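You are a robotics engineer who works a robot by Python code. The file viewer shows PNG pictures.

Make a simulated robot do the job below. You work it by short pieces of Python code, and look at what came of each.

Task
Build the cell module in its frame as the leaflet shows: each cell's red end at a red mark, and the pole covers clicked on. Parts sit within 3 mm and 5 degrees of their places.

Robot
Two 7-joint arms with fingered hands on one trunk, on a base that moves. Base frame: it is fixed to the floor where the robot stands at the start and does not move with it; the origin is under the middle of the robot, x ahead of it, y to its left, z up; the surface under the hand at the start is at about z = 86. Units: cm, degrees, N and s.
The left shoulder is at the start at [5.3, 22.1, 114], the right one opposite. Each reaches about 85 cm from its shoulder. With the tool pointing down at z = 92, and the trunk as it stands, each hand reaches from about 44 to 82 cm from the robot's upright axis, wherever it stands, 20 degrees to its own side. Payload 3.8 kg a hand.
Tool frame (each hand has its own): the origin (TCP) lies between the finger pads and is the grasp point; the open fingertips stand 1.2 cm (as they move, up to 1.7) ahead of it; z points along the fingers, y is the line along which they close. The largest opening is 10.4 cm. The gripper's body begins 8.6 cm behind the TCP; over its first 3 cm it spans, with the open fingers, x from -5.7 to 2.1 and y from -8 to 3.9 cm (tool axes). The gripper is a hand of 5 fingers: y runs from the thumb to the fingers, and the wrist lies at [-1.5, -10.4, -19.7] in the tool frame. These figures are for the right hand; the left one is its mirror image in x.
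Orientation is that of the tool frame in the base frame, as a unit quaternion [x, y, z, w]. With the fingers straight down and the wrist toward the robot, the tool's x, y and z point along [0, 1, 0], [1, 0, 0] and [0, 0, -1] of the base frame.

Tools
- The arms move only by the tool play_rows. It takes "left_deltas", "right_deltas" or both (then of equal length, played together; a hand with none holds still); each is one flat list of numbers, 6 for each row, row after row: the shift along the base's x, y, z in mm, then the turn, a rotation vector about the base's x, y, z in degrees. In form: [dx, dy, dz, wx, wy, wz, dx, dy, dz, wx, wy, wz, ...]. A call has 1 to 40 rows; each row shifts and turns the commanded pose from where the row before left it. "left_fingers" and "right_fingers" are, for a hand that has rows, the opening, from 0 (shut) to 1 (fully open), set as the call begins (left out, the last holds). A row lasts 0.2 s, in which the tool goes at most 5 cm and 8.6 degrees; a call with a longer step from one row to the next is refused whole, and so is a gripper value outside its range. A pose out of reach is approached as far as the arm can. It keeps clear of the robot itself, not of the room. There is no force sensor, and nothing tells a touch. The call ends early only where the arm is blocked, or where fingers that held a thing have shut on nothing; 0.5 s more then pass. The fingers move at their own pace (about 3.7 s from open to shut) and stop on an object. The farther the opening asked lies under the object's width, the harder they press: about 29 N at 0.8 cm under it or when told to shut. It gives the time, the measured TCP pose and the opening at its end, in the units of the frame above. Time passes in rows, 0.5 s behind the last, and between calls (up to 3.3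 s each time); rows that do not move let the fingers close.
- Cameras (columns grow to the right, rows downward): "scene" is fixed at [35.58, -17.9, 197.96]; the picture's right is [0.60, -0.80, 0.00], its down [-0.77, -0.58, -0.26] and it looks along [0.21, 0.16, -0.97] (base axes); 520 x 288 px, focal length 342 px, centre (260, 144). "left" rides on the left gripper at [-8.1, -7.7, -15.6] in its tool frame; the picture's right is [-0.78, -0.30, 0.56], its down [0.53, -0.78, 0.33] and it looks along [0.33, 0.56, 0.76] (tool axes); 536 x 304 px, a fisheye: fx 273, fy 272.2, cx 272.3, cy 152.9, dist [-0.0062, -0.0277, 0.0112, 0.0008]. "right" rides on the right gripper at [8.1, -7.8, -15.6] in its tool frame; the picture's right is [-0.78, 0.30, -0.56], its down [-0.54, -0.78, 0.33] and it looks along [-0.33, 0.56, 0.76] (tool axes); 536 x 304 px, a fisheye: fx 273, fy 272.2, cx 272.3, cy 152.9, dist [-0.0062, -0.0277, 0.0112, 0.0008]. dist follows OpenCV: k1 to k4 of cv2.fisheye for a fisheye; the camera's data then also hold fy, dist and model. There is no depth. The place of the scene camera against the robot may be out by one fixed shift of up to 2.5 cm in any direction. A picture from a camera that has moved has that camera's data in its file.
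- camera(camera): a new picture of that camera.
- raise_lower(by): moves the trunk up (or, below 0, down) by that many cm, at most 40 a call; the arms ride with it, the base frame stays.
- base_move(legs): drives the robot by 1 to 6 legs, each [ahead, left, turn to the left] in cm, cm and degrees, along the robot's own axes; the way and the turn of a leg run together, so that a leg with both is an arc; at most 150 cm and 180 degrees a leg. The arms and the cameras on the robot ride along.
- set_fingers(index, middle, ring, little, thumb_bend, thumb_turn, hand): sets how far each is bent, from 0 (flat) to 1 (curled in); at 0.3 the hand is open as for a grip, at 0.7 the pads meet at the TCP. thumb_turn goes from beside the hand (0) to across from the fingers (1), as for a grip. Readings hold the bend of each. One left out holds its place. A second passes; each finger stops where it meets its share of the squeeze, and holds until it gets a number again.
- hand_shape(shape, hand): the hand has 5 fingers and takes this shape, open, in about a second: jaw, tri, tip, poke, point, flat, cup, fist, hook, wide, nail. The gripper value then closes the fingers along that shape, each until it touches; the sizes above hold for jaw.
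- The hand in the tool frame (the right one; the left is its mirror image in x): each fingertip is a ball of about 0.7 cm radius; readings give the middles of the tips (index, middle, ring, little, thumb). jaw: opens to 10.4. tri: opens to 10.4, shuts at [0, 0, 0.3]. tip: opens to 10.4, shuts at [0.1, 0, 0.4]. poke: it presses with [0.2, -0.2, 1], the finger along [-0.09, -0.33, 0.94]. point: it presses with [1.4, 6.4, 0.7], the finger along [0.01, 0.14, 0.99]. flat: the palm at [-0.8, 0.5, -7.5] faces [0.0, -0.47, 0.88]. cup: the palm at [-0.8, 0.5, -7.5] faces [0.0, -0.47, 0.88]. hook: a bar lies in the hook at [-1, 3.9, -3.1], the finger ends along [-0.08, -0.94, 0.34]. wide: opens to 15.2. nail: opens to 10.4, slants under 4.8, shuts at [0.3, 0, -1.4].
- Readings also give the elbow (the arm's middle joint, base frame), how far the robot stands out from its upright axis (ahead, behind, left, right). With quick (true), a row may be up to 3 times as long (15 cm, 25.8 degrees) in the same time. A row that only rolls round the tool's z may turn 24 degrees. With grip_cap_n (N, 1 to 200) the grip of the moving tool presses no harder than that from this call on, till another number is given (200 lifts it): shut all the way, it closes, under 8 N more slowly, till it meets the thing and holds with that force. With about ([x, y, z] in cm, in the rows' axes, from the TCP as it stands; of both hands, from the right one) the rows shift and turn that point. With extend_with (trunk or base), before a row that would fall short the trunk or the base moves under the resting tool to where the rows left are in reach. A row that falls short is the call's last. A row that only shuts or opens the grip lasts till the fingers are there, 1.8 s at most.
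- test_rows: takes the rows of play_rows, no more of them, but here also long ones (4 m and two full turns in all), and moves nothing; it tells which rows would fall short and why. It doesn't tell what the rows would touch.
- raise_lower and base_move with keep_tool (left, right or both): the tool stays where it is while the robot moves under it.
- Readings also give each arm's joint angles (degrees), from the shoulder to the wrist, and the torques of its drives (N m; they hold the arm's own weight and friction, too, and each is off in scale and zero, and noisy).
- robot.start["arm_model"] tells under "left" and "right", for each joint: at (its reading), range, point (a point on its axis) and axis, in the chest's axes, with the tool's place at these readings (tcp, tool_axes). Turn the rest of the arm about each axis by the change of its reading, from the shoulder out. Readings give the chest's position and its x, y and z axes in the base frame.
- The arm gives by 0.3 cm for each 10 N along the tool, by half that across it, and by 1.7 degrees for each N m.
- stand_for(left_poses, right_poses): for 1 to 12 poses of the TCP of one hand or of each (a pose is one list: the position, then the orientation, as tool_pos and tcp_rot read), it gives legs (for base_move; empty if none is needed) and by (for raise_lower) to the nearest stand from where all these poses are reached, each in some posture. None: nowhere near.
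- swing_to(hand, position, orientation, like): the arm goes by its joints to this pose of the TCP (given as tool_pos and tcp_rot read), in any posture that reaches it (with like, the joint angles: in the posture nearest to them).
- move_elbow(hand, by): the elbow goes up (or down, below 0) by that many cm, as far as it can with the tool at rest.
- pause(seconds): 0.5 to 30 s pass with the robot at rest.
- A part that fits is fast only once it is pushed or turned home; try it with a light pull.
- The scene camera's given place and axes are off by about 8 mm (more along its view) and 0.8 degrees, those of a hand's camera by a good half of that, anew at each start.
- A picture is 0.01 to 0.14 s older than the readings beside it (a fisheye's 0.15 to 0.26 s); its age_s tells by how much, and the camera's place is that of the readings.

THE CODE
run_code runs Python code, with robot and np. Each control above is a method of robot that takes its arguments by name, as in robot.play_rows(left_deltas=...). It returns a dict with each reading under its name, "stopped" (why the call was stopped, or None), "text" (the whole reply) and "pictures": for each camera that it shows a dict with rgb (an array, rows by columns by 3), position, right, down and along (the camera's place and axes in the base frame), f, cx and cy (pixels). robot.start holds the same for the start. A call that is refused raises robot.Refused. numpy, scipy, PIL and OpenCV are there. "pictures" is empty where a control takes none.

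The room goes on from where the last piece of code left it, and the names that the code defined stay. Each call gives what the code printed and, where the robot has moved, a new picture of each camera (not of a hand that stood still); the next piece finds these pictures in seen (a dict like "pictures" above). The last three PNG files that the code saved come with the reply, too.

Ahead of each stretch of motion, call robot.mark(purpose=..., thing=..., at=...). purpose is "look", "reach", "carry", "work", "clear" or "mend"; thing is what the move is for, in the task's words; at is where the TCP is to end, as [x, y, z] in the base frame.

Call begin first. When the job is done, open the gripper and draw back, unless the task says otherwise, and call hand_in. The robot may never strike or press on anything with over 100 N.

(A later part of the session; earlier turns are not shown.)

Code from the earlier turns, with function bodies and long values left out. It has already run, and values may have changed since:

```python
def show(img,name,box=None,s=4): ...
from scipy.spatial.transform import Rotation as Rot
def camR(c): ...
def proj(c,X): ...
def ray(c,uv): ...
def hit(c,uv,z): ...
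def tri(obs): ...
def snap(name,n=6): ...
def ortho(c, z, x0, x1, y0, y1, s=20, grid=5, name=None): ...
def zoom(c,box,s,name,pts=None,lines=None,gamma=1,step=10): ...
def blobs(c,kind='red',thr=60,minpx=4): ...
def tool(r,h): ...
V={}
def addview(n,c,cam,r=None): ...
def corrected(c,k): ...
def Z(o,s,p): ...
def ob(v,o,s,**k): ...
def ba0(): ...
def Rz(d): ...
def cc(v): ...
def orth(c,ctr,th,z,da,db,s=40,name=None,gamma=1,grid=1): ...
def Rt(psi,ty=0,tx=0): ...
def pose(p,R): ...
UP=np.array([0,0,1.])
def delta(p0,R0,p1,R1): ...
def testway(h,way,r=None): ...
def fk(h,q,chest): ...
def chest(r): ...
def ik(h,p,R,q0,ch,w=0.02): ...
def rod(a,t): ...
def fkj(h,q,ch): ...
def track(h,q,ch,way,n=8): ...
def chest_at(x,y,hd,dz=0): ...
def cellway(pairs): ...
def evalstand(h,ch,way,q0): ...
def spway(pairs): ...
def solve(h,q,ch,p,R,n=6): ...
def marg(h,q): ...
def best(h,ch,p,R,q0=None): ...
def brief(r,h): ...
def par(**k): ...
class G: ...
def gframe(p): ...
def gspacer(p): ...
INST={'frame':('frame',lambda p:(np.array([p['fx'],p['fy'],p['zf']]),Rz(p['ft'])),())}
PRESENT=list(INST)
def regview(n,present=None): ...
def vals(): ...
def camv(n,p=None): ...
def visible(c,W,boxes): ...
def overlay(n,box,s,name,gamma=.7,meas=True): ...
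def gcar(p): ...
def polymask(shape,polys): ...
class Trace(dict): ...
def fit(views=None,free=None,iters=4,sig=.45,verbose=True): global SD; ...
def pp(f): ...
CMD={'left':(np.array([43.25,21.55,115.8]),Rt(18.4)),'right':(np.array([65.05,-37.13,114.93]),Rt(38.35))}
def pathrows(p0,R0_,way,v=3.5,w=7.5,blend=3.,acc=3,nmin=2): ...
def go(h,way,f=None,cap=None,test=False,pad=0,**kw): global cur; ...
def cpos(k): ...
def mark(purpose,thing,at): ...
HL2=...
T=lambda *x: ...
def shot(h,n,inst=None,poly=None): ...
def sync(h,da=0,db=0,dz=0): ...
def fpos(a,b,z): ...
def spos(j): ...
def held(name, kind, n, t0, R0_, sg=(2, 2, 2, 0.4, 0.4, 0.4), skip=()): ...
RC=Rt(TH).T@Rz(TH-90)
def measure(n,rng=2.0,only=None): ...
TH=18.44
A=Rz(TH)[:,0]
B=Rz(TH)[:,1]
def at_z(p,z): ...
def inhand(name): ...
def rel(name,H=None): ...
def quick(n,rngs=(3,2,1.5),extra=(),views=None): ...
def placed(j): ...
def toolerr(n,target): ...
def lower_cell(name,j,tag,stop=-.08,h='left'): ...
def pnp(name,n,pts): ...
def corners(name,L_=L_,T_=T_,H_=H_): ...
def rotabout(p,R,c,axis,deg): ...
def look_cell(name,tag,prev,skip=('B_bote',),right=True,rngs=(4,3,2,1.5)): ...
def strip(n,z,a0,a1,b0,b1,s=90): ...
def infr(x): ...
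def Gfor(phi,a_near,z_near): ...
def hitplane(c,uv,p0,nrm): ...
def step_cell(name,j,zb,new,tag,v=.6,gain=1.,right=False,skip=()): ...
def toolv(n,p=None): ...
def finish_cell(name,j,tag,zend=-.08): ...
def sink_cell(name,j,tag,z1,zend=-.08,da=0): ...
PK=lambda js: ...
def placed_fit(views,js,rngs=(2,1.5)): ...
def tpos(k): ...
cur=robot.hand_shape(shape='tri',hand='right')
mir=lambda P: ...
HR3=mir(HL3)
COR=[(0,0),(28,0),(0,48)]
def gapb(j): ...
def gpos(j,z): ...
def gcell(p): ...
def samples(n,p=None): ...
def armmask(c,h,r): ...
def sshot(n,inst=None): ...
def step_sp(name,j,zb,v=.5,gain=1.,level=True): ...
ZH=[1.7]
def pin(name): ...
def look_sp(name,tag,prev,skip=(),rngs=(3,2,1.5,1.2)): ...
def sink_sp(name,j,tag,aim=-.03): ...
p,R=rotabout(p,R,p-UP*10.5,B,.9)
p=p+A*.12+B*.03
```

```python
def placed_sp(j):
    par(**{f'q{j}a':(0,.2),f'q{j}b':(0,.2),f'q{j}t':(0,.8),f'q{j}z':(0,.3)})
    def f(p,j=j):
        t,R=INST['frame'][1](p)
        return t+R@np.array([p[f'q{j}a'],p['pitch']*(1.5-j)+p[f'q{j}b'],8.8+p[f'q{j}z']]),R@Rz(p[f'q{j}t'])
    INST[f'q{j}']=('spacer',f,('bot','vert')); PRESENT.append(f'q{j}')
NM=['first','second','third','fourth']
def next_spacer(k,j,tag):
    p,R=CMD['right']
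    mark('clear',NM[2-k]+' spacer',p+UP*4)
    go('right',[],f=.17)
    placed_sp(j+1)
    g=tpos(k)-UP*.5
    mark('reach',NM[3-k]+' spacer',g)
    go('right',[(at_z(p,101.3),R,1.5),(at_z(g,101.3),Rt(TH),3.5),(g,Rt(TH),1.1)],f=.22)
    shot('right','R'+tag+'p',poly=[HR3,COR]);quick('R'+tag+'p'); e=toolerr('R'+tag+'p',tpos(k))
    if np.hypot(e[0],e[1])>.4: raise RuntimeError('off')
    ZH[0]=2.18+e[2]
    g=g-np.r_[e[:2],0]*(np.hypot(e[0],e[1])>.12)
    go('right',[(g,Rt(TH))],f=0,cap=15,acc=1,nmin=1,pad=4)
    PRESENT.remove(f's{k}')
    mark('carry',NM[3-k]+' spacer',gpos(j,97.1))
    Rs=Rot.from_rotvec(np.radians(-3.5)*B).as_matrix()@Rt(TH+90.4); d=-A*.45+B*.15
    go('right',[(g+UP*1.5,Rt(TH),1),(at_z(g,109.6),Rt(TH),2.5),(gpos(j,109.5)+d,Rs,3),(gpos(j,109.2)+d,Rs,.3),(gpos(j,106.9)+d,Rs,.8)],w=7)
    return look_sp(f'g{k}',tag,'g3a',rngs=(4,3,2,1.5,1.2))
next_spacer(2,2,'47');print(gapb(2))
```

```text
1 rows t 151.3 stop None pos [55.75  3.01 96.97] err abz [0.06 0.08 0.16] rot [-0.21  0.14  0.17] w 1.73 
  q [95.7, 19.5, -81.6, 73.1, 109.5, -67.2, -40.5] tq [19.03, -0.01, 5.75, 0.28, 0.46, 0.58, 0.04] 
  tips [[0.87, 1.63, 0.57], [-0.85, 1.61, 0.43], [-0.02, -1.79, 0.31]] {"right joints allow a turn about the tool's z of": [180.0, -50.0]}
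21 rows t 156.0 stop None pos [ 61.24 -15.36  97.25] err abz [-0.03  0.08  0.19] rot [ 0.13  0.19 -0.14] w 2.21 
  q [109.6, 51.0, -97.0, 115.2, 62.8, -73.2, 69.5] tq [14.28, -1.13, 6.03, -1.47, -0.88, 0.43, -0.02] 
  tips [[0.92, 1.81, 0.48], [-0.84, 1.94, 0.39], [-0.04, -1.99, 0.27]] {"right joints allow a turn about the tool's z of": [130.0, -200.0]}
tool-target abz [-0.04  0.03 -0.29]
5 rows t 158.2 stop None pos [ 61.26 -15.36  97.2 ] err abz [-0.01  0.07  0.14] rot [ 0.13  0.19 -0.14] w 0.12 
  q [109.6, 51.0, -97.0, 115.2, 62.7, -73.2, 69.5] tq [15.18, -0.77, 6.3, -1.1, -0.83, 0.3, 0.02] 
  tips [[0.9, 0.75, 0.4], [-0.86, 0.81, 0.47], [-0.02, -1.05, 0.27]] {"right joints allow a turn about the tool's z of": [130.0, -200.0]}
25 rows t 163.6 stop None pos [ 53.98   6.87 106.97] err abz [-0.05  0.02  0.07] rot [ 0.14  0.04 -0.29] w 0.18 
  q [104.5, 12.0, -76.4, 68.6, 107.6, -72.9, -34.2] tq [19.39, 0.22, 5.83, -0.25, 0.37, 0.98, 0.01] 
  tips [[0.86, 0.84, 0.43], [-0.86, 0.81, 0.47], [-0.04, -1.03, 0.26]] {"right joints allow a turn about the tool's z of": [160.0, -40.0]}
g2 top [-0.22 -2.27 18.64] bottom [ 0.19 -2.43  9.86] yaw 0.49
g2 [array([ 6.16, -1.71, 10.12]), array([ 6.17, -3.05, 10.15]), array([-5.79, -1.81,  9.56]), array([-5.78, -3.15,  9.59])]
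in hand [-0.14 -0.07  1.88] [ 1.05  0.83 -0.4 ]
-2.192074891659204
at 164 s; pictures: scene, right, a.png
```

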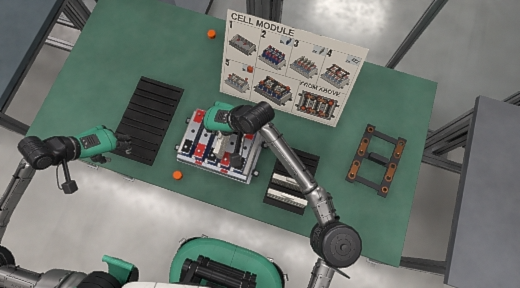

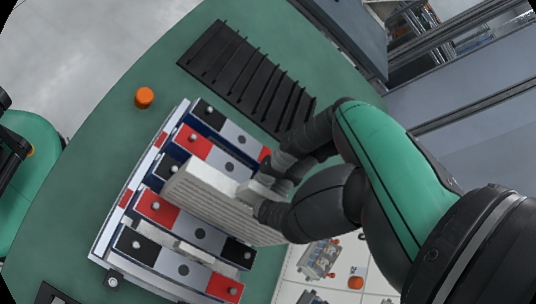

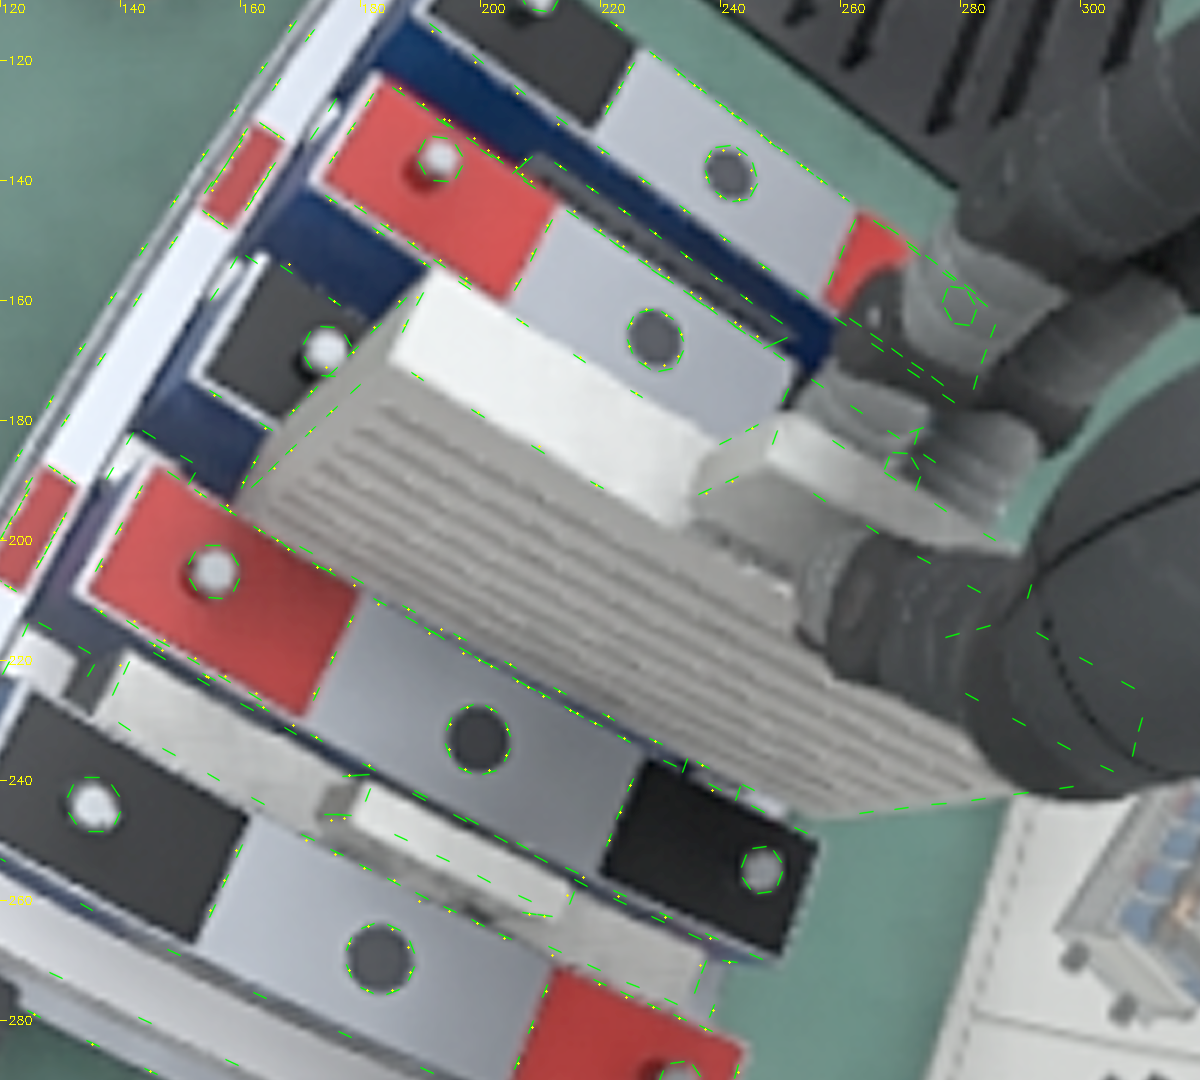

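```python
def enter_sp(name,j,tag,tilt=3.3,aa=.25):
    top,bot,yaw=rel(name,8.8); p,R=CMD['right']; c=fpos(*bot); z0=cur['right_joint torques'][0]
    p,R=rotabout(p,R,c,B,-np.degrees((top[0]-bot[0])/8.8)-tilt); p,R=rotabout(p,R,c,A,.7*np.degrees((top[1]-bot[1])/8.8))
    p,R=rotabout(p,R,c,UP,-yaw*.8); p=p+A*(aa-bot[0])+B*(gapb(j)-bot[1])
    go('right',[(p-UP*.2,R,.15),(p-UP*(bot[2]-8.0),R,.35)],w=.5,acc=2)
    top,bot,yaw=look_sp(name+'a',tag+'a',name,skip=('bot',))
    if abs(bot[2]-8)>.25 or abs(cur['right_joint torques'][0]-z0)>1.6: raise RuntimeError('check entry')
    return top,bot,yaw
def ribs_sp(name,j,tag):
    top,bot,yaw=rel(name,8.8); p,R=CMD['right']; z0=cur['right_joint torques'][0]
    tl=(bot[0]-top[0])/8.8; zc=4.0+5.98*tl
    P=lambda a,z:p+A*(a-bot[0])+UP*(z-bot[2])
    go('right',[(P(.22,5.3),R,.7),(P(.22,zc),R,.35),(P(-.2,zc-.08),R,.14),(P(-.2,3.3),R,.3)],acc=2)
    top,bot,yaw=look_sp(name+'r',tag+'r',name,skip=('bot',))
    if abs(bot[2]-3.3)>.25 or cur['right_joint torques'][0]<z0-2: raise RuntimeError('check ribs')
def home_sp(name,j,tag):
    top,bot,yaw=rel(name,8.8); p,R=CMD['right']
    p,R=rotabout(p,R,fpos(*top),B,.9*np.degrees((bot[0]-top[0])/8.8)); p=p+A*(-.03-top[0])+B*(gapb(j)-top[1])*.6
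    go('right',[(p-UP*1.0,R,.3),(p-UP*(bot[2]-.6),R,.6),(p-UP*(bot[2]+.02),R,.3)],w=.8,acc=2)
    return look_sp(name+'s',tag+'s',name,skip=('bot','vert'))
enter_sp('g2',2,'48');ribs_sp('g2a',2,'48')
```

```text
g2 top [-0.22 -2.27 18.64] bottom [ 0.19 -2.43  9.86] yaw 0.49
8 rows t 165.5 stop None pos [ 53.96   7.   105.24] err abz [0.03 0.04 0.2 ] rot [-0.11  0.03  0.01] w 0.18 
  q [102.5, 13.0, -76.8, 70.8, 106.0, -70.6, -34.1] tq [19.43, 0.45, 6.16, 0.04, 0.37, 1.04, -0.01] 
  tips [[0.86, 0.84, 0.43], [-0.86, 0.81, 0.47], [-0.04, -1.03, 0.26]] {"right joints allow a turn about the tool's z of": [160.0, -40.0]}
g2a top [-0.26 -2.07 16.87] bottom [ 0.19 -2.18  8.08] yaw 0.35
g2a [array([ 6.16, -1.47,  8.38]), array([ 6.17, -2.81,  8.39]), array([-5.78, -1.54,  7.77]), array([-5.78, -2.88,  7.78])]
in hand [-0.13 -0.09  1.88] [ 1.19  1.06 -0.28]
g2a top [-0.26 -2.07 16.87] bottom [ 0.19 -2.18  8.08] yaw 0.35
14 rows t 168.6 stop None pos [ 53.6    6.72 100.24] err abz [-0.01 -0.11 -0.02] rot [0.   0.05 0.13] w 0.18 
  q [98.3, 15.0, -79.6, 74.8, 103.8, -65.7, -34.1] tq [19.3, -0.08, 6.24, 0.13, 0.39, 0.91, 0.0] 
  tips [[0.86, 0.84, 0.43], [-0.86, 0.81, 0.47], [-0.04, -1.03, 0.26]] {"right joints allow a turn about the tool's z of": [170.0, -50.0]}
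g2ar top [-0.62 -2.08 12.02] bottom [-0.04 -2.22  3.24] yaw 0.21
g2ar [array([ 5.93, -1.53,  3.62]), array([ 5.93, -2.87,  3.64]), array([-6.01, -1.57,  2.84]), array([-6.  , -2.91,  2.86])]
in hand [-0.17 -0.11  1.88] [ 1.48  0.19 -0.14]
at 169 s; pictures: scene, right, a.png
```

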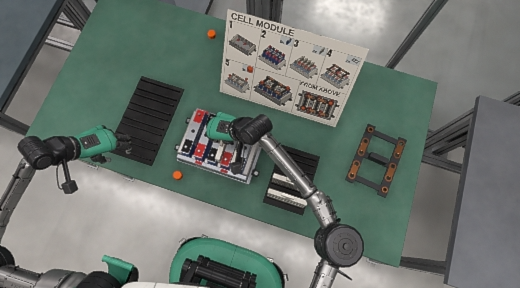

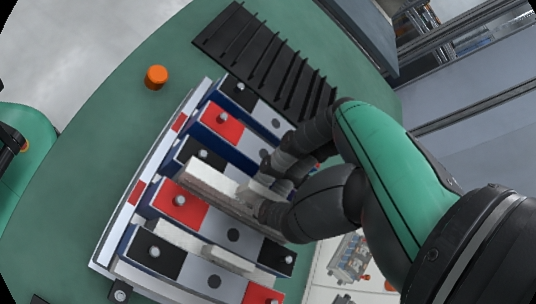

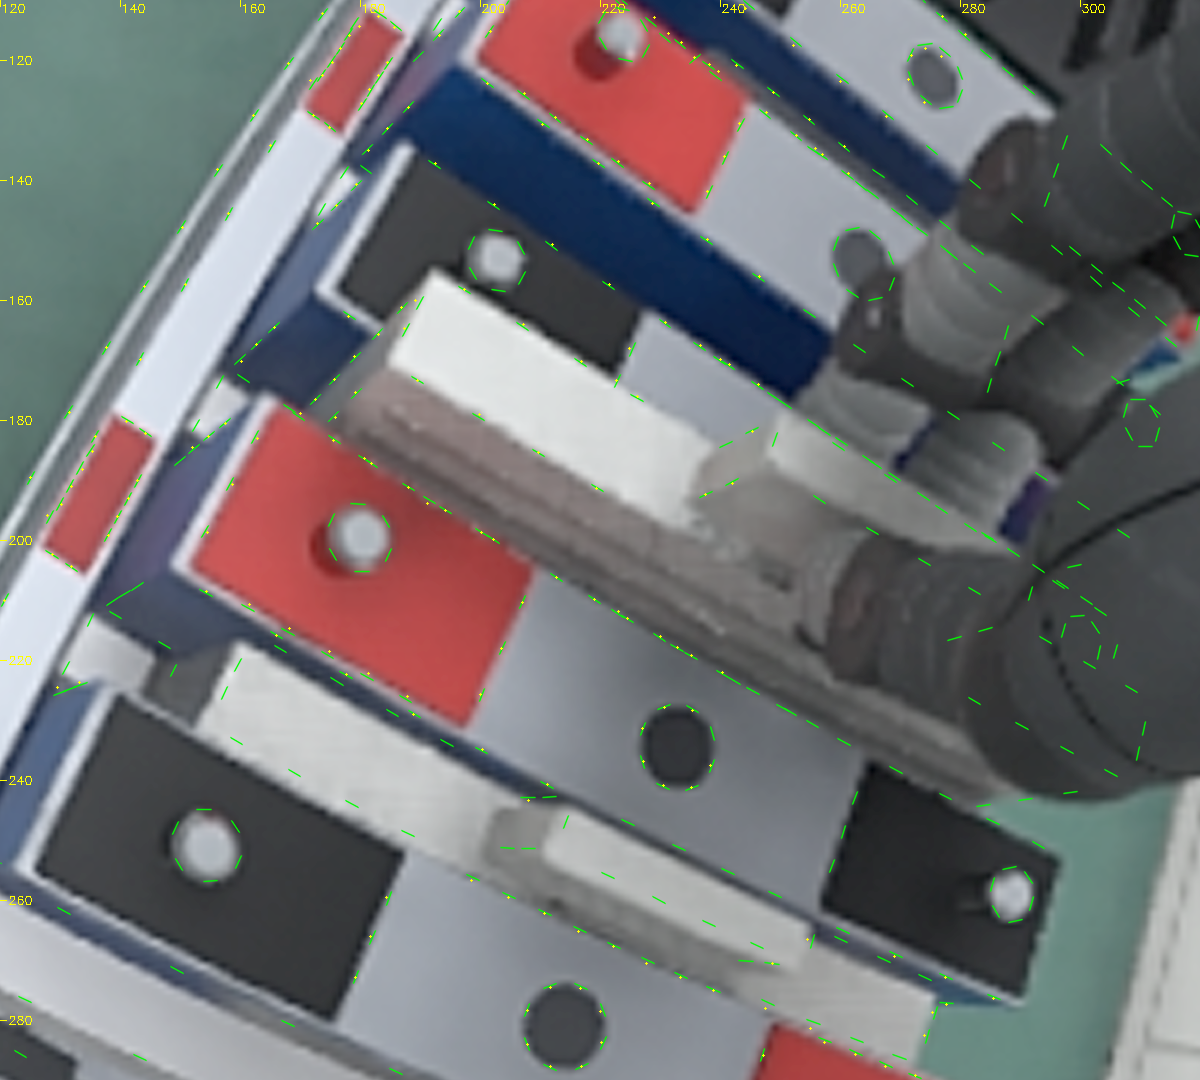

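```python
top,bot,yaw=home_sp('g2ar',2,'49')
if abs(bot[2])>.25: raise RuntimeError('not home')
next_spacer(1,1,'50');print(gapb(1))
```

```text
g2ar top [-0.62 -2.08 12.02] bottom [-0.04 -2.22  3.24] yaw 0.21
11 rows t 171.2 stop None pos [54.16  7.02 97.13] err abz [-0.07  0.06  0.12] rot [-0.23 -0.12  0.13] w 0.19 
  q [94.8, 12.9, -79.6, 69.7, 104.6, -66.5, -37.4] tq [19.04, 0.34, 5.9, 1.03, 0.35, 0.79, 0.05] 
  tips [[0.86, 0.84, 0.43], [-0.86, 0.81, 0.47], [-0.04, -1.03, 0.26]] {"right joints allow a turn about the tool's z of": [160.0, -40.0]}
g2ars top [-0.01 -1.97  8.67] bottom [-0.15 -2.09 -0.13] yaw 0.01
g2ars [array([ 5.83, -1.42, -0.24]), array([ 5.83, -2.76, -0.22]), array([-6.13, -1.42, -0.04]), array([-6.13, -2.76, -0.03])]
in hand [-0.14 -0.09  1.89] [ 1.09  1.47 -0.  ]
1 rows t 172.7 stop None pos [54.17  7.03 97.08] err abz [-0.06  0.07  0.07] rot [-0.23 -0.12  0.13] w 1.61 
  q [94.8, 12.9, -79.6, 69.6, 104.6, -66.5, -37.5] tq [19.68, -0.25, 5.95, 0.74, 0.4, 0.74, 0.01] 
  tips [[0.9, 1.6, 0.36], [-0.85, 1.69, 0.45], [0.05, -1.71, 0.33]] {"right joints allow a turn about the tool's z of": [160.0, -40.0]}
21 rows t 177.3 stop None pos [ 56.85 -17.05  97.14] err abz [ 0.06 -0.14  0.08] rot [ 0.13  0.19 -0.05] w 2.02 
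  q [108.8, 55.6, -95.2, 125.5, 61.4, -77.3, 73.9] tq [13.14, -0.13, 5.88, -0.85, -0.92, 0.31, 0.02] 
  tips [[0.88, 1.78, 0.44], [-0.93, 1.8, 0.45], [0.03, -1.83, 0.27]] {"right joints allow a turn about the tool's z of": [130.0, -220.0]}
tool-target abz [ 0.05  0.   -0.25]
5 rows t 179.5 stop None pos [ 56.85 -17.05  97.13] err abz [ 0.06 -0.14  0.07] rot [ 0.16  0.03 -0.05] w 0.06 
  q [108.8, 55.6, -95.3, 125.5, 61.4, -77.3, 73.9] tq [13.48, -0.19, 5.92, -0.97, -0.86, 0.23, 0.02] 
  tips [[0.73, 0.81, 0.38], [-0.85, 0.79, 0.44], [-0.01, -0.98, 0.21]] {"right joints allow a turn about the tool's z of": [130.0, -220.0]}
25 rows t 184.9 stop None pos [ 52.74  10.83 106.99] err abz [ 0.03 -0.16  0.09] rot [ 0.03  0.02 -0.29] w 0.05 
  q [104.2, 3.7, -75.0, 60.9, 104.8, -73.1, -33.9] tq [19.49, 1.23, 5.63, 0.35, 0.38, 0.93, -0.01] 
  tips [[0.73, 0.81, 0.38], [-0.95, 0.78, 0.5], [-0.08, -1.0, 0.32]] {"right joints allow a turn about the tool's z of": [140.0, -30.0]}
g1 top [-0.33  2.12 18.62] bottom [0.16 2.11 9.83] yaw -0.41
g1 [array([ 6.14,  2.73, 10.16]), array([ 6.13,  1.39, 10.17]), array([-5.8 ,  2.82,  9.49]), array([-5.81,  1.48,  9.49])]
in hand [-0.06 -0.04  1.94] [0.   0.25 0.58]
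2.129602738245881
at 185 s; pictures: scene, right, a.png
```

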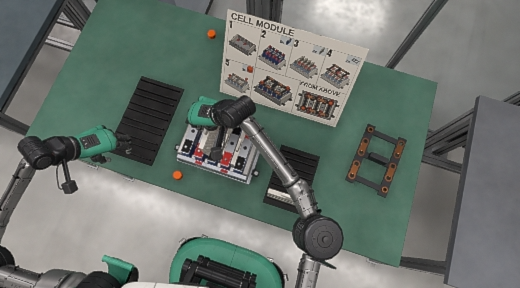

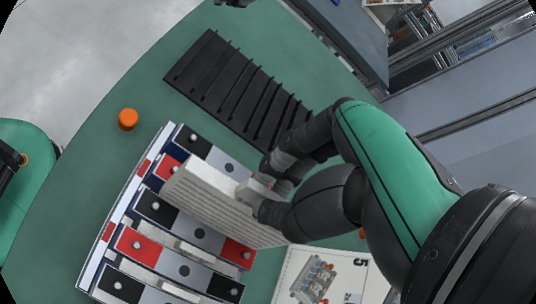

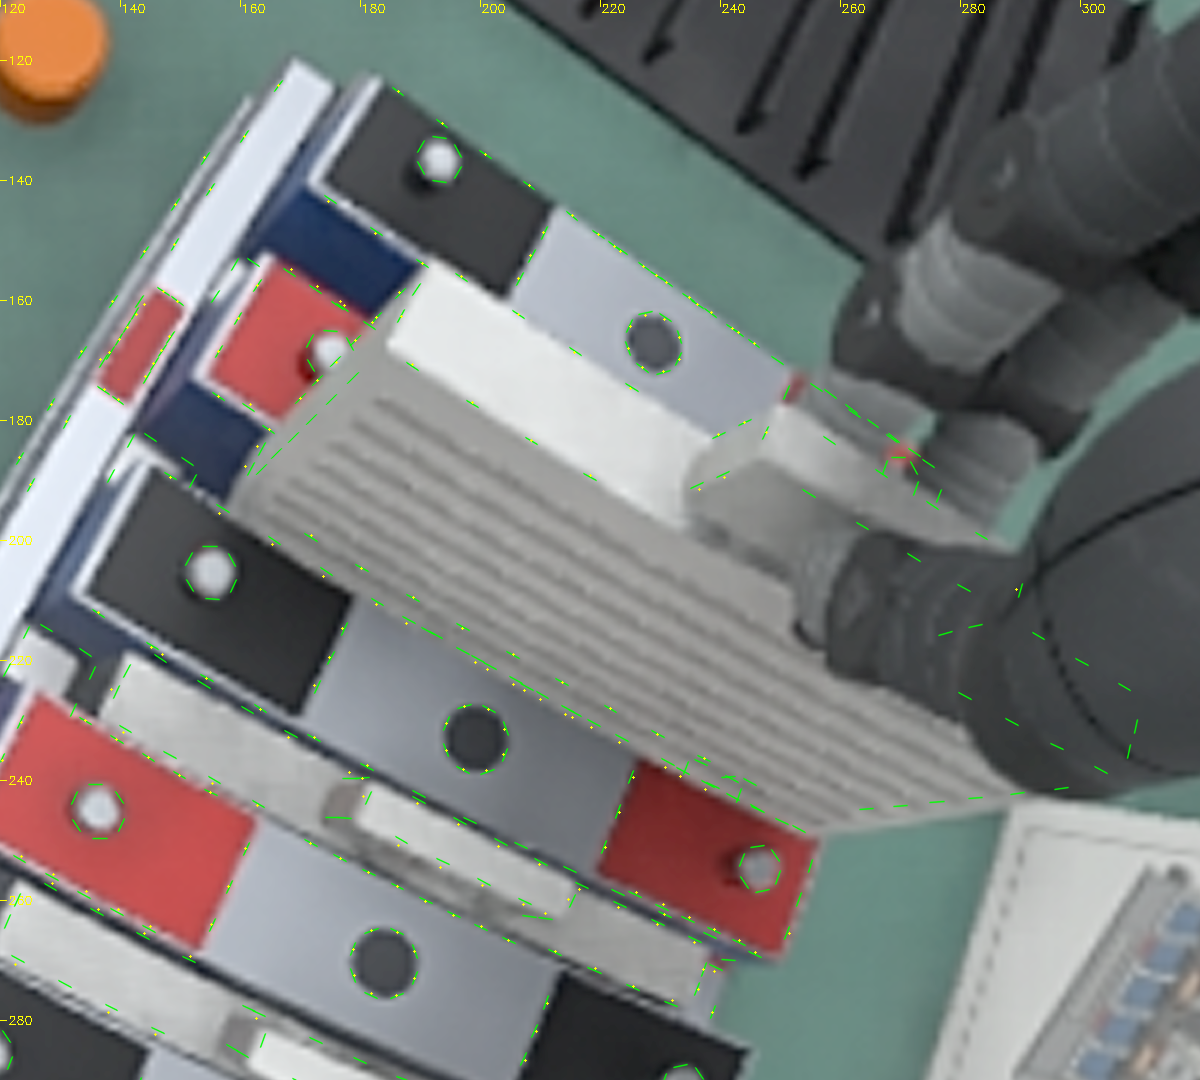

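```python
o=(120,110)
pnp('g1','R50',[('R50',(-5.98,.67,0),Z(o,6,(428,262))),('R50',(-5.98,-.67,0),Z(o,6,(388,342))),('R50',(-1.96,.37,2.18),Z(o,6,(782,403))),('R50',(-1.96,-.37,2.18),Z(o,6,(761,450))),('R50',(5.98,-.67,-8.6),Z(o,6,(822,836))),('R50',(-5.98,-.67,-8.6),Z(o,6,(231,512)))])
pin('g1');quick('R50',views=['R50','S50'],rngs=(1.5,1.2,1));rel('g1',8.8);corners('g1',5.98,.67,8.8);print(inhand('g1')[0],Rot.from_matrix(inhand('g1')[1]@RC.T).as_rotvec(degrees=True))
shot('left','L50',PRESENT+['g1'],poly=[HL2])
overlay('R50',(140,150,300,270),8,'a.png');overlay('L50',(240,0,400,90),8,'b.png');overlay('S50',(180,110,250,180),12,'c.png');
```

```text
[ 1.76  0.14  0.45  0.03 -0.05 -0.06] [ 0.75 -0.6  -0.8   0.71  0.06 -0.64 -0.01  0.41 -0.34 -0.02  0.34  0.16]
g1 top [-0.35  2.07 18.62] bottom [0.07 1.61 9.84] yaw -0.66
g1 [array([ 6.05,  2.21, 10.09]), array([ 6.03,  0.87, 10.16]), array([-5.9 ,  2.34,  9.52]), array([-5.91,  1.01,  9.59])]
[-0.04 -0.07  1.93] [2.96 0.74 0.8 ]
at 185 s; pictures: a.png, b.png, c.png
```

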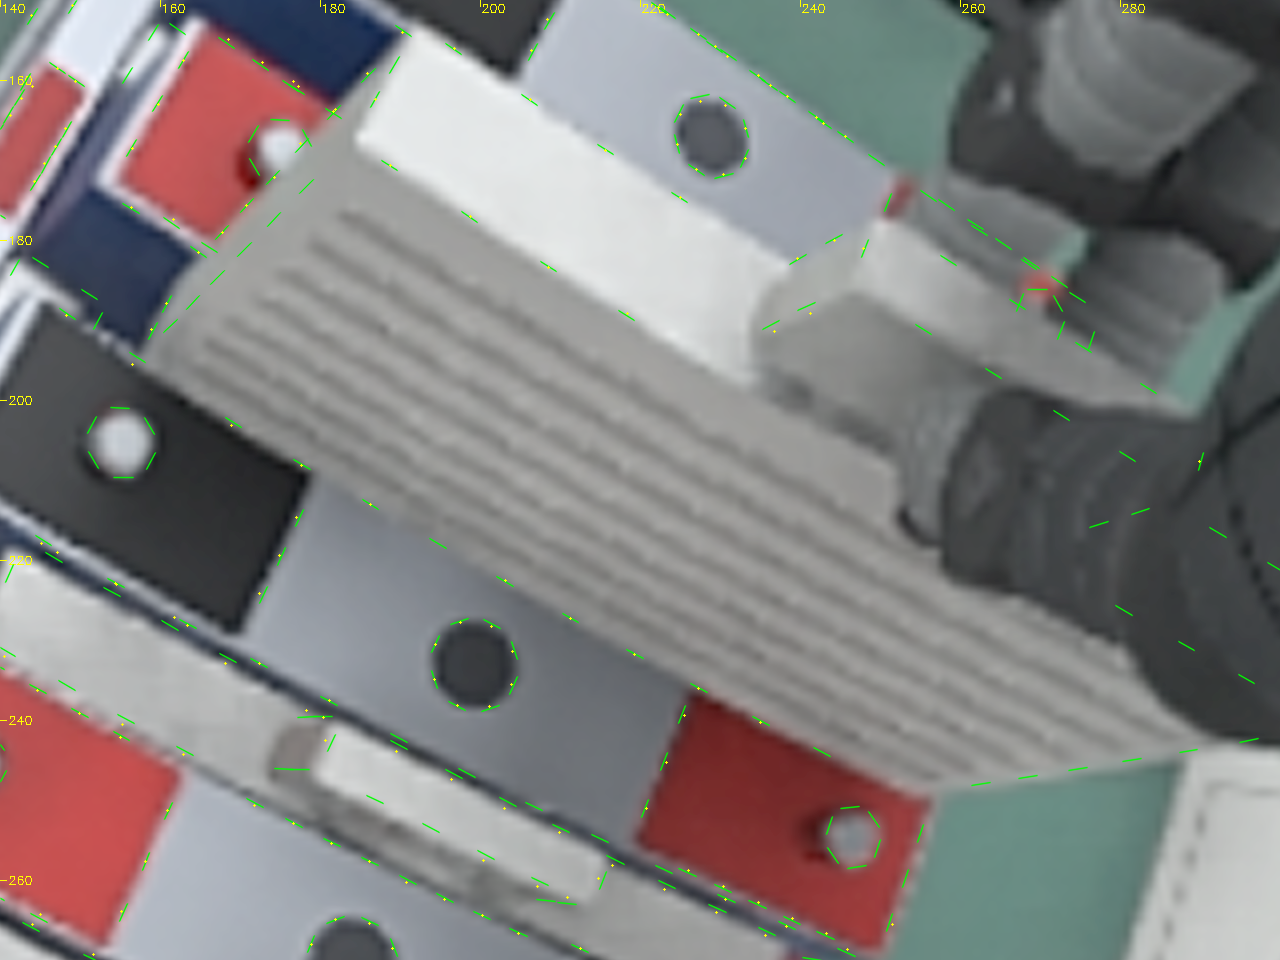

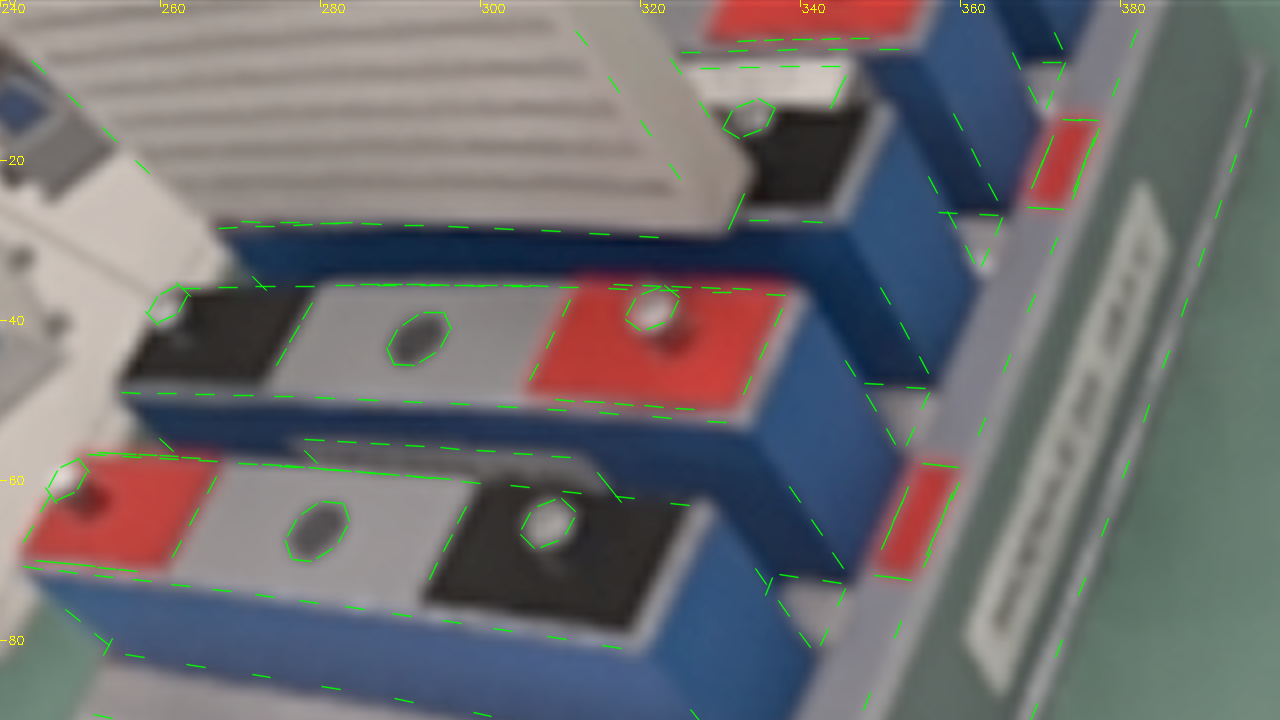

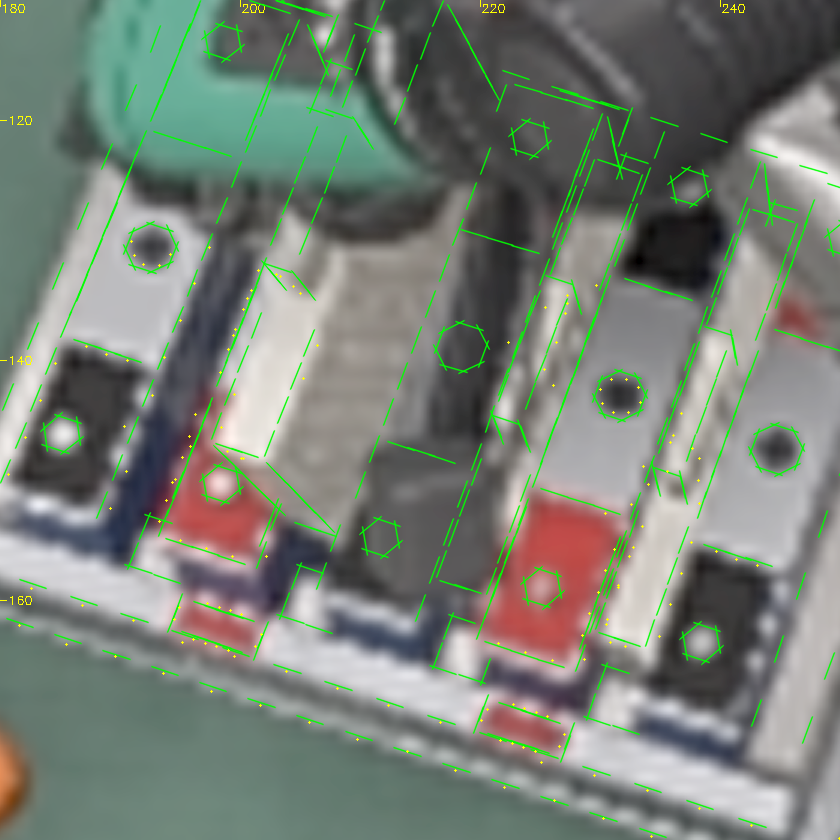

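```python
enter_sp('g1',1,'51');ribs_sp('g1a',1,'51')
```

```text
g1 top [-0.35  2.07 18.62] bottom [0.07 1.61 9.84] yaw -0.66
11 rows t 187.3 stop None pos [ 52.81  11.   105.3 ] err abz [ 0.08 -0.15  0.23] rot [-0.21 -0.11 -0.17] w 0.09 
  q [101.5, 5.2, -74.9, 63.4, 103.7, -70.3, -34.9] tq [19.55, -0.05, 5.77, 0.41, 0.36, 1.05, -0.01] 
  tips [[0.73, 0.81, 0.38], [-0.95, 0.78, 0.5], [-0.08, -1.0, 0.32]] {"right joints allow a turn about the tool's z of": [140.0, -30.0]}
g1a top [-0.18  2.25 16.9 ] bottom [0.3  2.06 8.12] yaw -0.03
g1a [array([6.27, 2.73, 8.43]), array([6.27, 1.39, 8.45]), array([-5.67,  2.74,  7.78]), array([-5.67,  1.4 ,  7.81])]
in hand [-0.05 -0.09  1.93] [3.04 1.   0.68]
g1a top [-0.18  2.25 16.9 ] bottom [0.3  2.06 8.12] yaw -0.03
15 rows t 190.6 stop None pos [ 52.32  10.95 100.36] err abz [ 0.1  -0.04  0.1 ] rot [-0.22 -0.12 -0.06] w 0.06 
  q [97.7, 7.5, -78.2, 68.0, 102.1, -65.3, -34.5] tq [19.33, -0.55, 6.02, 0.5, 0.4, 1.01, 0.04] 
  tips [[0.92, 0.68, 0.48], [-0.95, 0.78, 0.5], [-0.08, -1.0, 0.32]] {"right joints allow a turn about the tool's z of": [140.0, -40.0]}
g1ar top [-0.62  2.23 12.02] bottom [-0.06  2.01  3.24] yaw 1.11
g1ar [array([5.9, 2.8, 3.6]), array([5.92, 1.46, 3.64]), array([-6.04,  2.57,  2.85]), array([-6.01,  1.23,  2.88])]
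in hand [-0.07 -0.11  1.93] [ 3.16  0.46 -0.45]
at 191 s; pictures: scene, right, a.png
```

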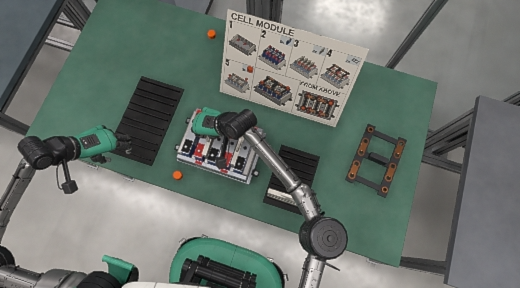

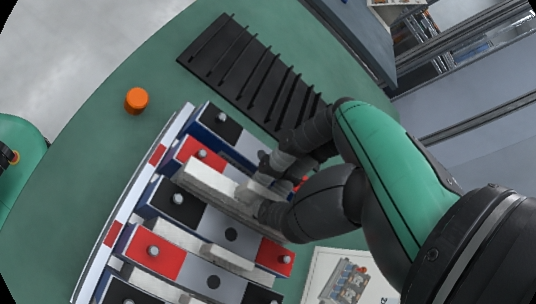

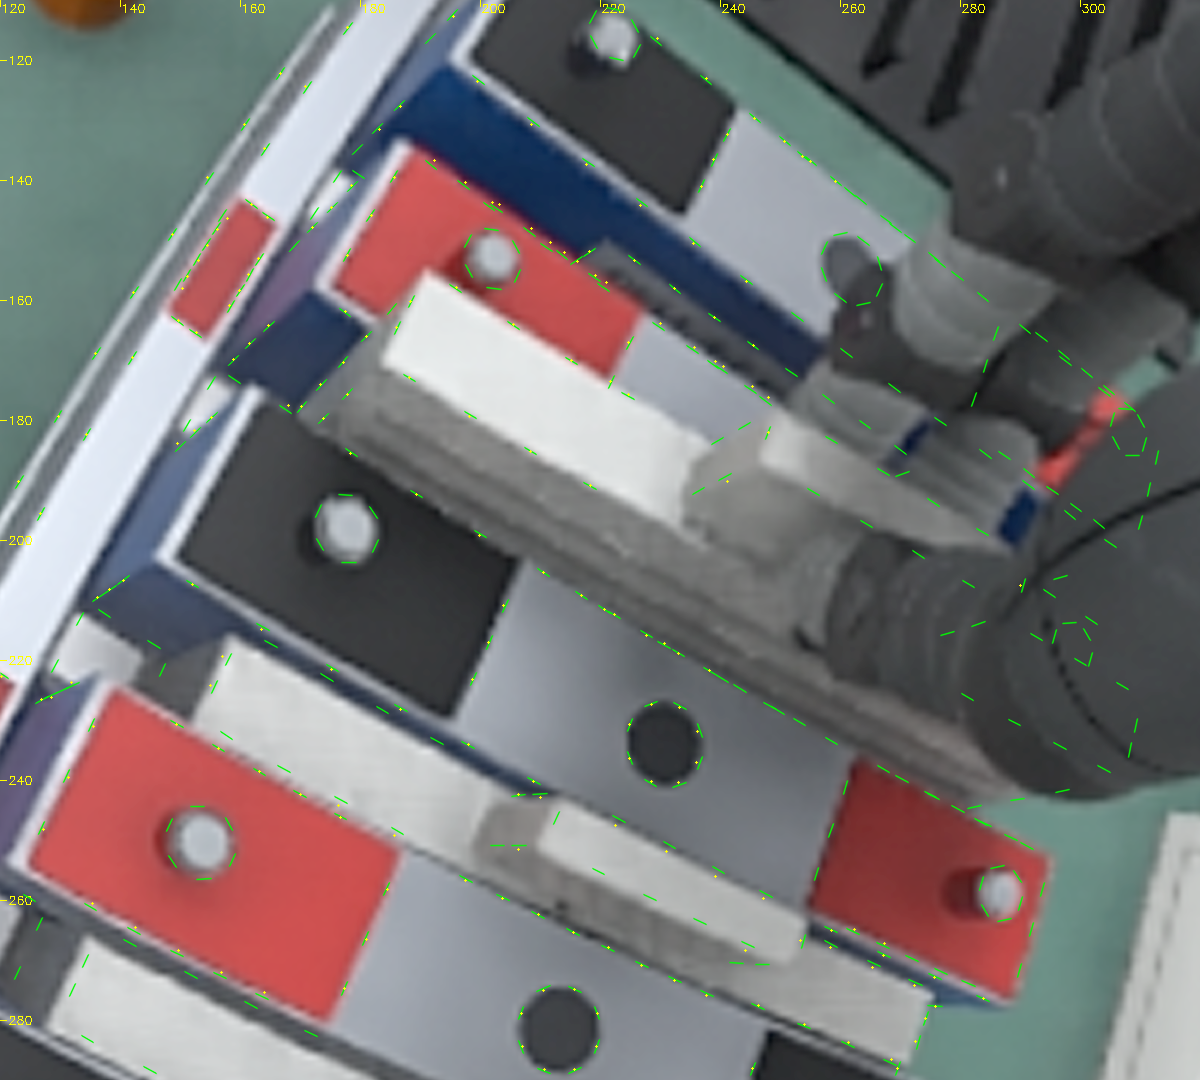

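```python
top,bot,yaw=home_sp('g1ar',1,'52')
if abs(bot[2])>.25: raise RuntimeError('not home')
next_spacer(0,0,'53');print(gapb(0))
shot('left','L53',PRESENT+['g0'],poly=[HL2]);overlay('L53',(220,0,380,90),8,'b.png');
```

```text
g1ar top [-0.62  2.23 12.02] bottom [-0.06  2.01  3.24] yaw 1.11
10 rows t 192.9 stop None pos [52.97 11.15 97.08] err abz [0.1  0.01 0.07] rot [-0.1   0.11  0.11] w 0.03 
  q [94.0, 5.3, -77.8, 62.4, 103.2, -66.1, -38.5] tq [18.62, -0.94, 5.35, 1.1, 0.29, 0.71, -0.02] 
  tips [[0.9, 0.79, 0.4], [-0.95, 0.78, 0.5], [-0.08, -1.0, 0.32]] {"right joints allow a turn about the tool's z of": [140.0, -30.0]}
g1ars top [-0.12  2.31  8.83] bottom [-0.25  2.27  0.03] yaw 0.47
g1ars [array([ 5.73,  2.98, -0.06]), array([ 5.74,  1.64, -0.05]), array([-6.23,  2.89,  0.12]), array([-6.22,  1.55,  0.13])]
in hand [-0.05 -0.16  1.93] [2.28 1.56 0.4 ]
1 rows t 194.4 stop None pos [52.9  11.21 97.04] err abz [0.05 0.08 0.03] rot [-0.1   0.11  0.11] w 1.93 
  q [93.9, 5.2, -77.8, 62.3, 103.2, -66.1, -38.5] tq [19.76, -0.13, 5.62, 1.13, 0.46, 0.78, 0.0] 
  tips [[0.93, 1.63, 0.42], [-0.82, 1.63, 0.4], [-0.01, -1.7, 0.33]] {"right joints allow a turn about the tool's z of": [140.0, -30.0]}
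21 rows t 198.9 stop None pos [ 52.   -18.61  97.12] err abz [-0.23 -0.08  0.06] rot [-0.05  0.32 -0.05] w 2.29 
  q [106.9, 60.0, -93.0, 135.6, 60.3, -81.4, 78.3] tq [11.6, -1.02, 5.49, -1.11, -0.94, 0.27, 0.02] 
  tips [[0.93, 1.84, 0.41], [-0.93, 1.85, 0.42], [0.06, -2.0, 0.29]] {"right joints allow a turn about the tool's z of": [100.0, -230.0]}
tool-target abz [-0.08 -0.08 -0.22]
5 rows t 201.3 stop None pos [ 52.03 -18.58  97.14] err abz [-0.2  -0.06  0.08] rot [ 0.04  0.25 -0.05] w 0.18 
  q [106.9, 60.0, -93.0, 135.7, 60.2, -81.4, 78.3] tq [11.93, -0.53, 5.55, -0.93, -0.84, 0.16, -0.01] 
  tips [[0.91, 0.56, 0.4], [-1.07, 0.63, 0.4], [0.06, -1.09, 0.21]] {"right joints allow a turn about the tool's z of": [100.0, -230.0]}
25 rows t 206.8 stop None pos [ 51.18  14.98 106.95] err abz [-0.14 -0.02  0.05] rot [-0.02  0.25  0.05] w 0.0 
  q [110.0, -4.9, -84.1, 50.0, 114.7, -68.9, -37.3] tq [18.92, 2.56, 5.11, -0.73, 0.31, 1.0, 0.02] 
  tips [[1.08, 0.55, 0.53], [-0.85, 0.67, 0.46], [-0.04, -1.19, 0.25]] {"right joints allow a turn about the tool's z of": [110.0, -20.0]}
g0 top [-0.4   6.22 18.51] bottom [0.15 6.39 9.73] yaw 2.58
g0 [array([ 6.08,  7.33, 10.12]), array([ 6.14,  5.99, 10.1 ]), array([-5.84,  6.8 ,  9.36]), array([-5.78,  5.46,  9.34])]
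in hand [ 0.06 -0.34  1.96] [-1.13 -0.34 -2.15]
6.418481613396191
at 207 s; pictures: scene, right, a.png, b.png
```

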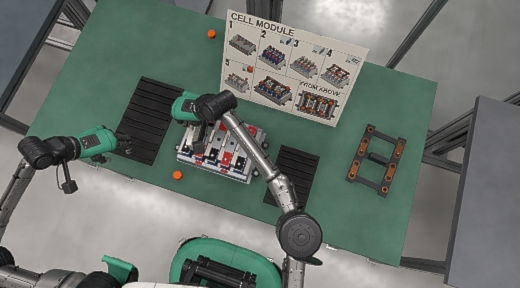

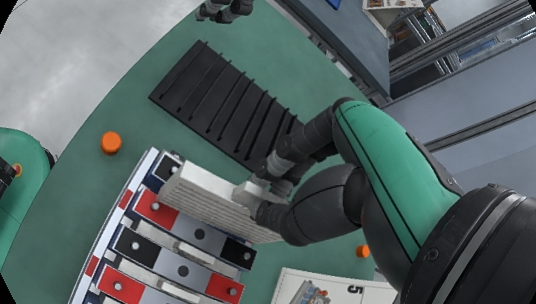

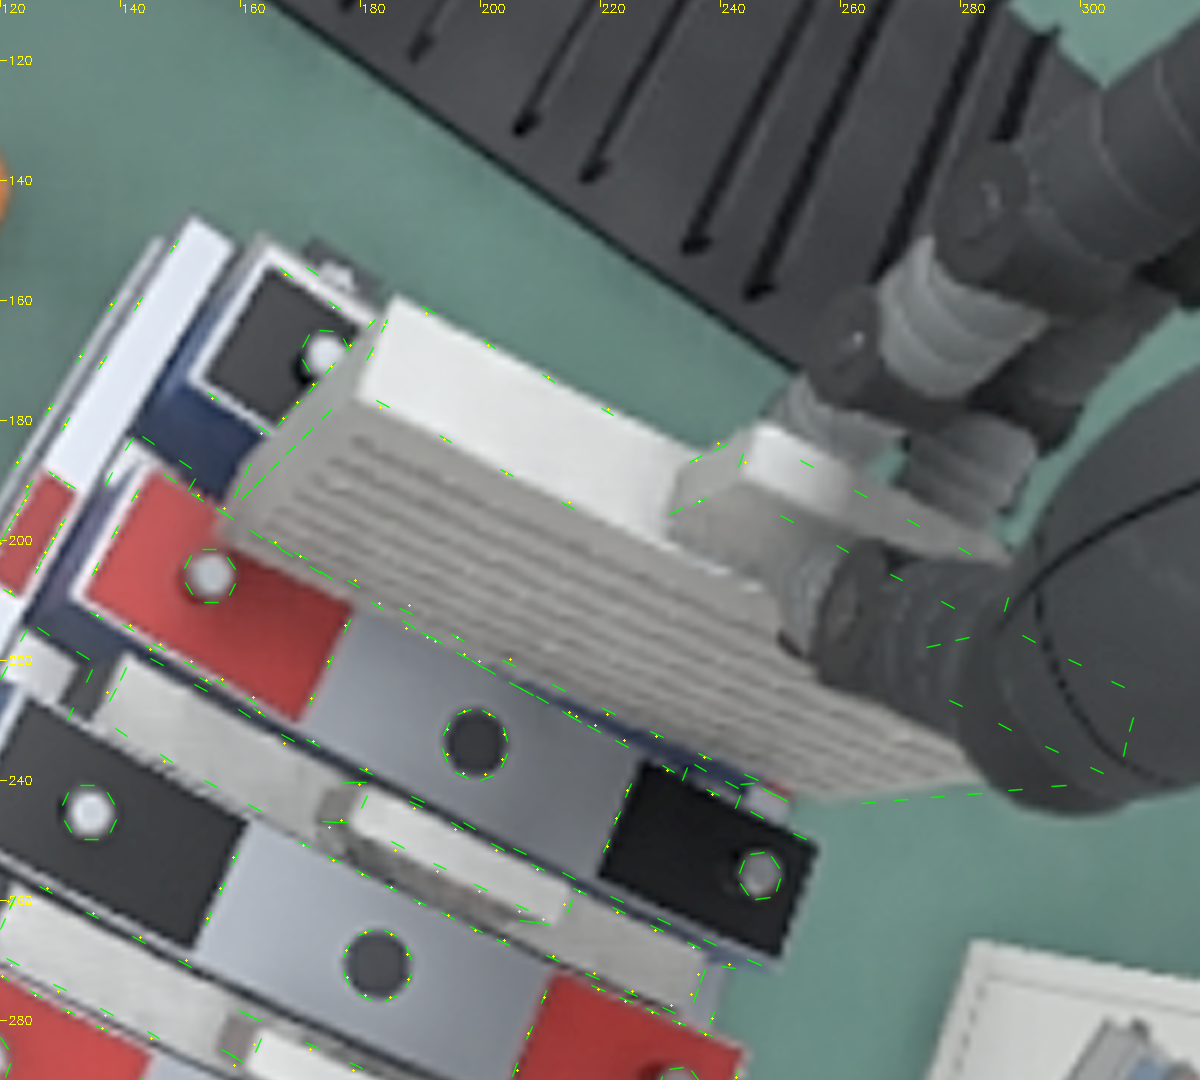

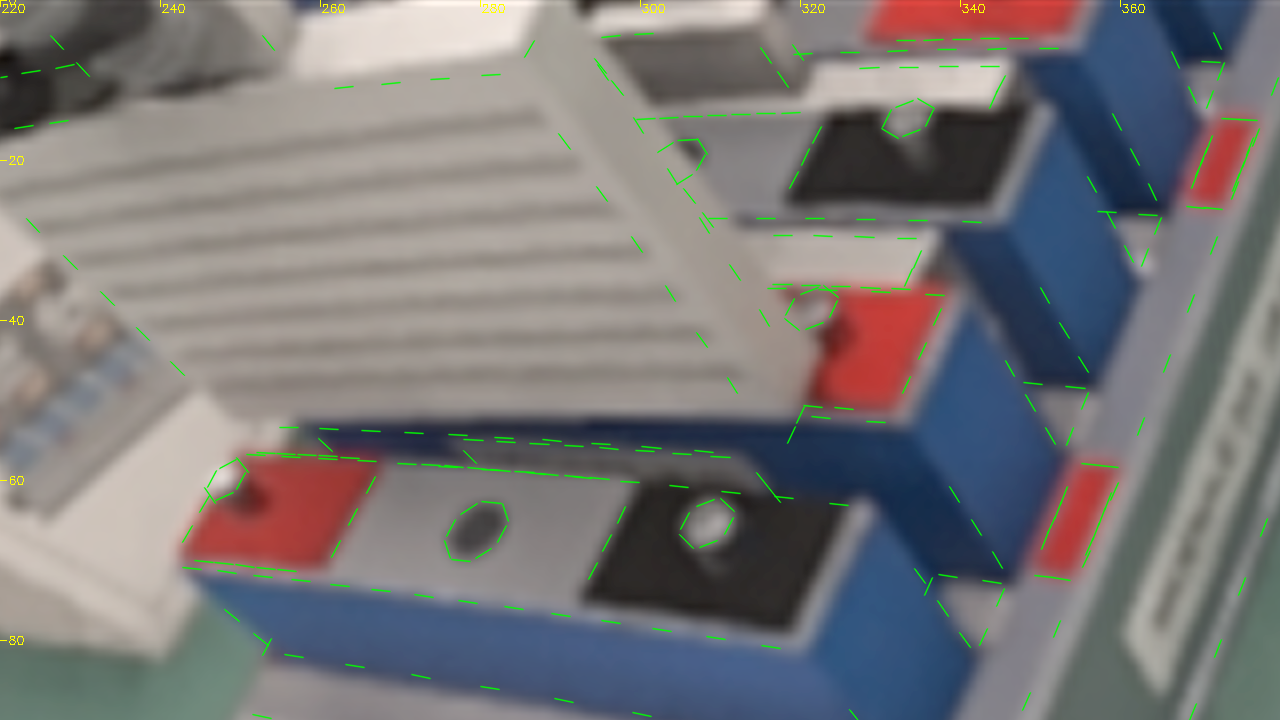

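```python
o=(120,110);o2=(220,0)
pnp('g0','R53',[('R53',(-5.98,.67,0),Z(o,6,(394,296))),('R53',(-5.98,-.67,0),Z(o,6,(357,399))),('R53',(-1.96,.37,2.18),Z(o,6,(762,424))),('R53',(5.98,-.67,-8.6),Z(o,6,(806,802))),('R53',(-5.98,-.67,-8.6),Z(o,6,(216,538))),
   ('L53',(-5.98,.67,-8.6),Z(o2,8,(780,420))),('L53',(5.98,.67,-8.6),Z(o2,8,(230,417))),('L53',(-5.98,.67,0),Z(o2,8,(520,68)))])
V['L53']['mask']|=polymask((304,536),[[(150,0),(260,0),(258,14),(150,40)]])
pin('g0');quick('R53',views=['R53','S53','L53'],rngs=(1.5,1.2,1));rel('g0',8.8);corners('g0',5.98,.67,8.8);print(inhand('g0')[0],Rot.from_matrix(inhand('g0')[1]@RC.T).as_rotvec(degrees=True))
overlay('R53',(140,150,300,270),8,'a.png');overlay('L53',(220,0,380,90),8,'b.png');
```

```text
[ 0.85  0.75 -4.64  0.1  -0.15  0.18] [ 0.65  0.57 -0.17 -0.66 -0.5  -0.14  1.7   0.76 -0.31  0.01  1.49  1.02  0.82  0.8  -0.65 -1.05]
g0 top [-0.43  6.31 18.65] bottom [-0.    6.17  9.86] yaw 5.30
g0 [array([ 5.88,  7.39, 10.12]), array([ 6.01,  6.05, 10.15]), array([-6.01,  6.28,  9.57]), array([-5.89,  4.95,  9.6 ])]
[ 0.06 -0.21  1.9 ] [ 0.99  0.65 -4.89]
at 207 s; pictures: a.png, b.png
```

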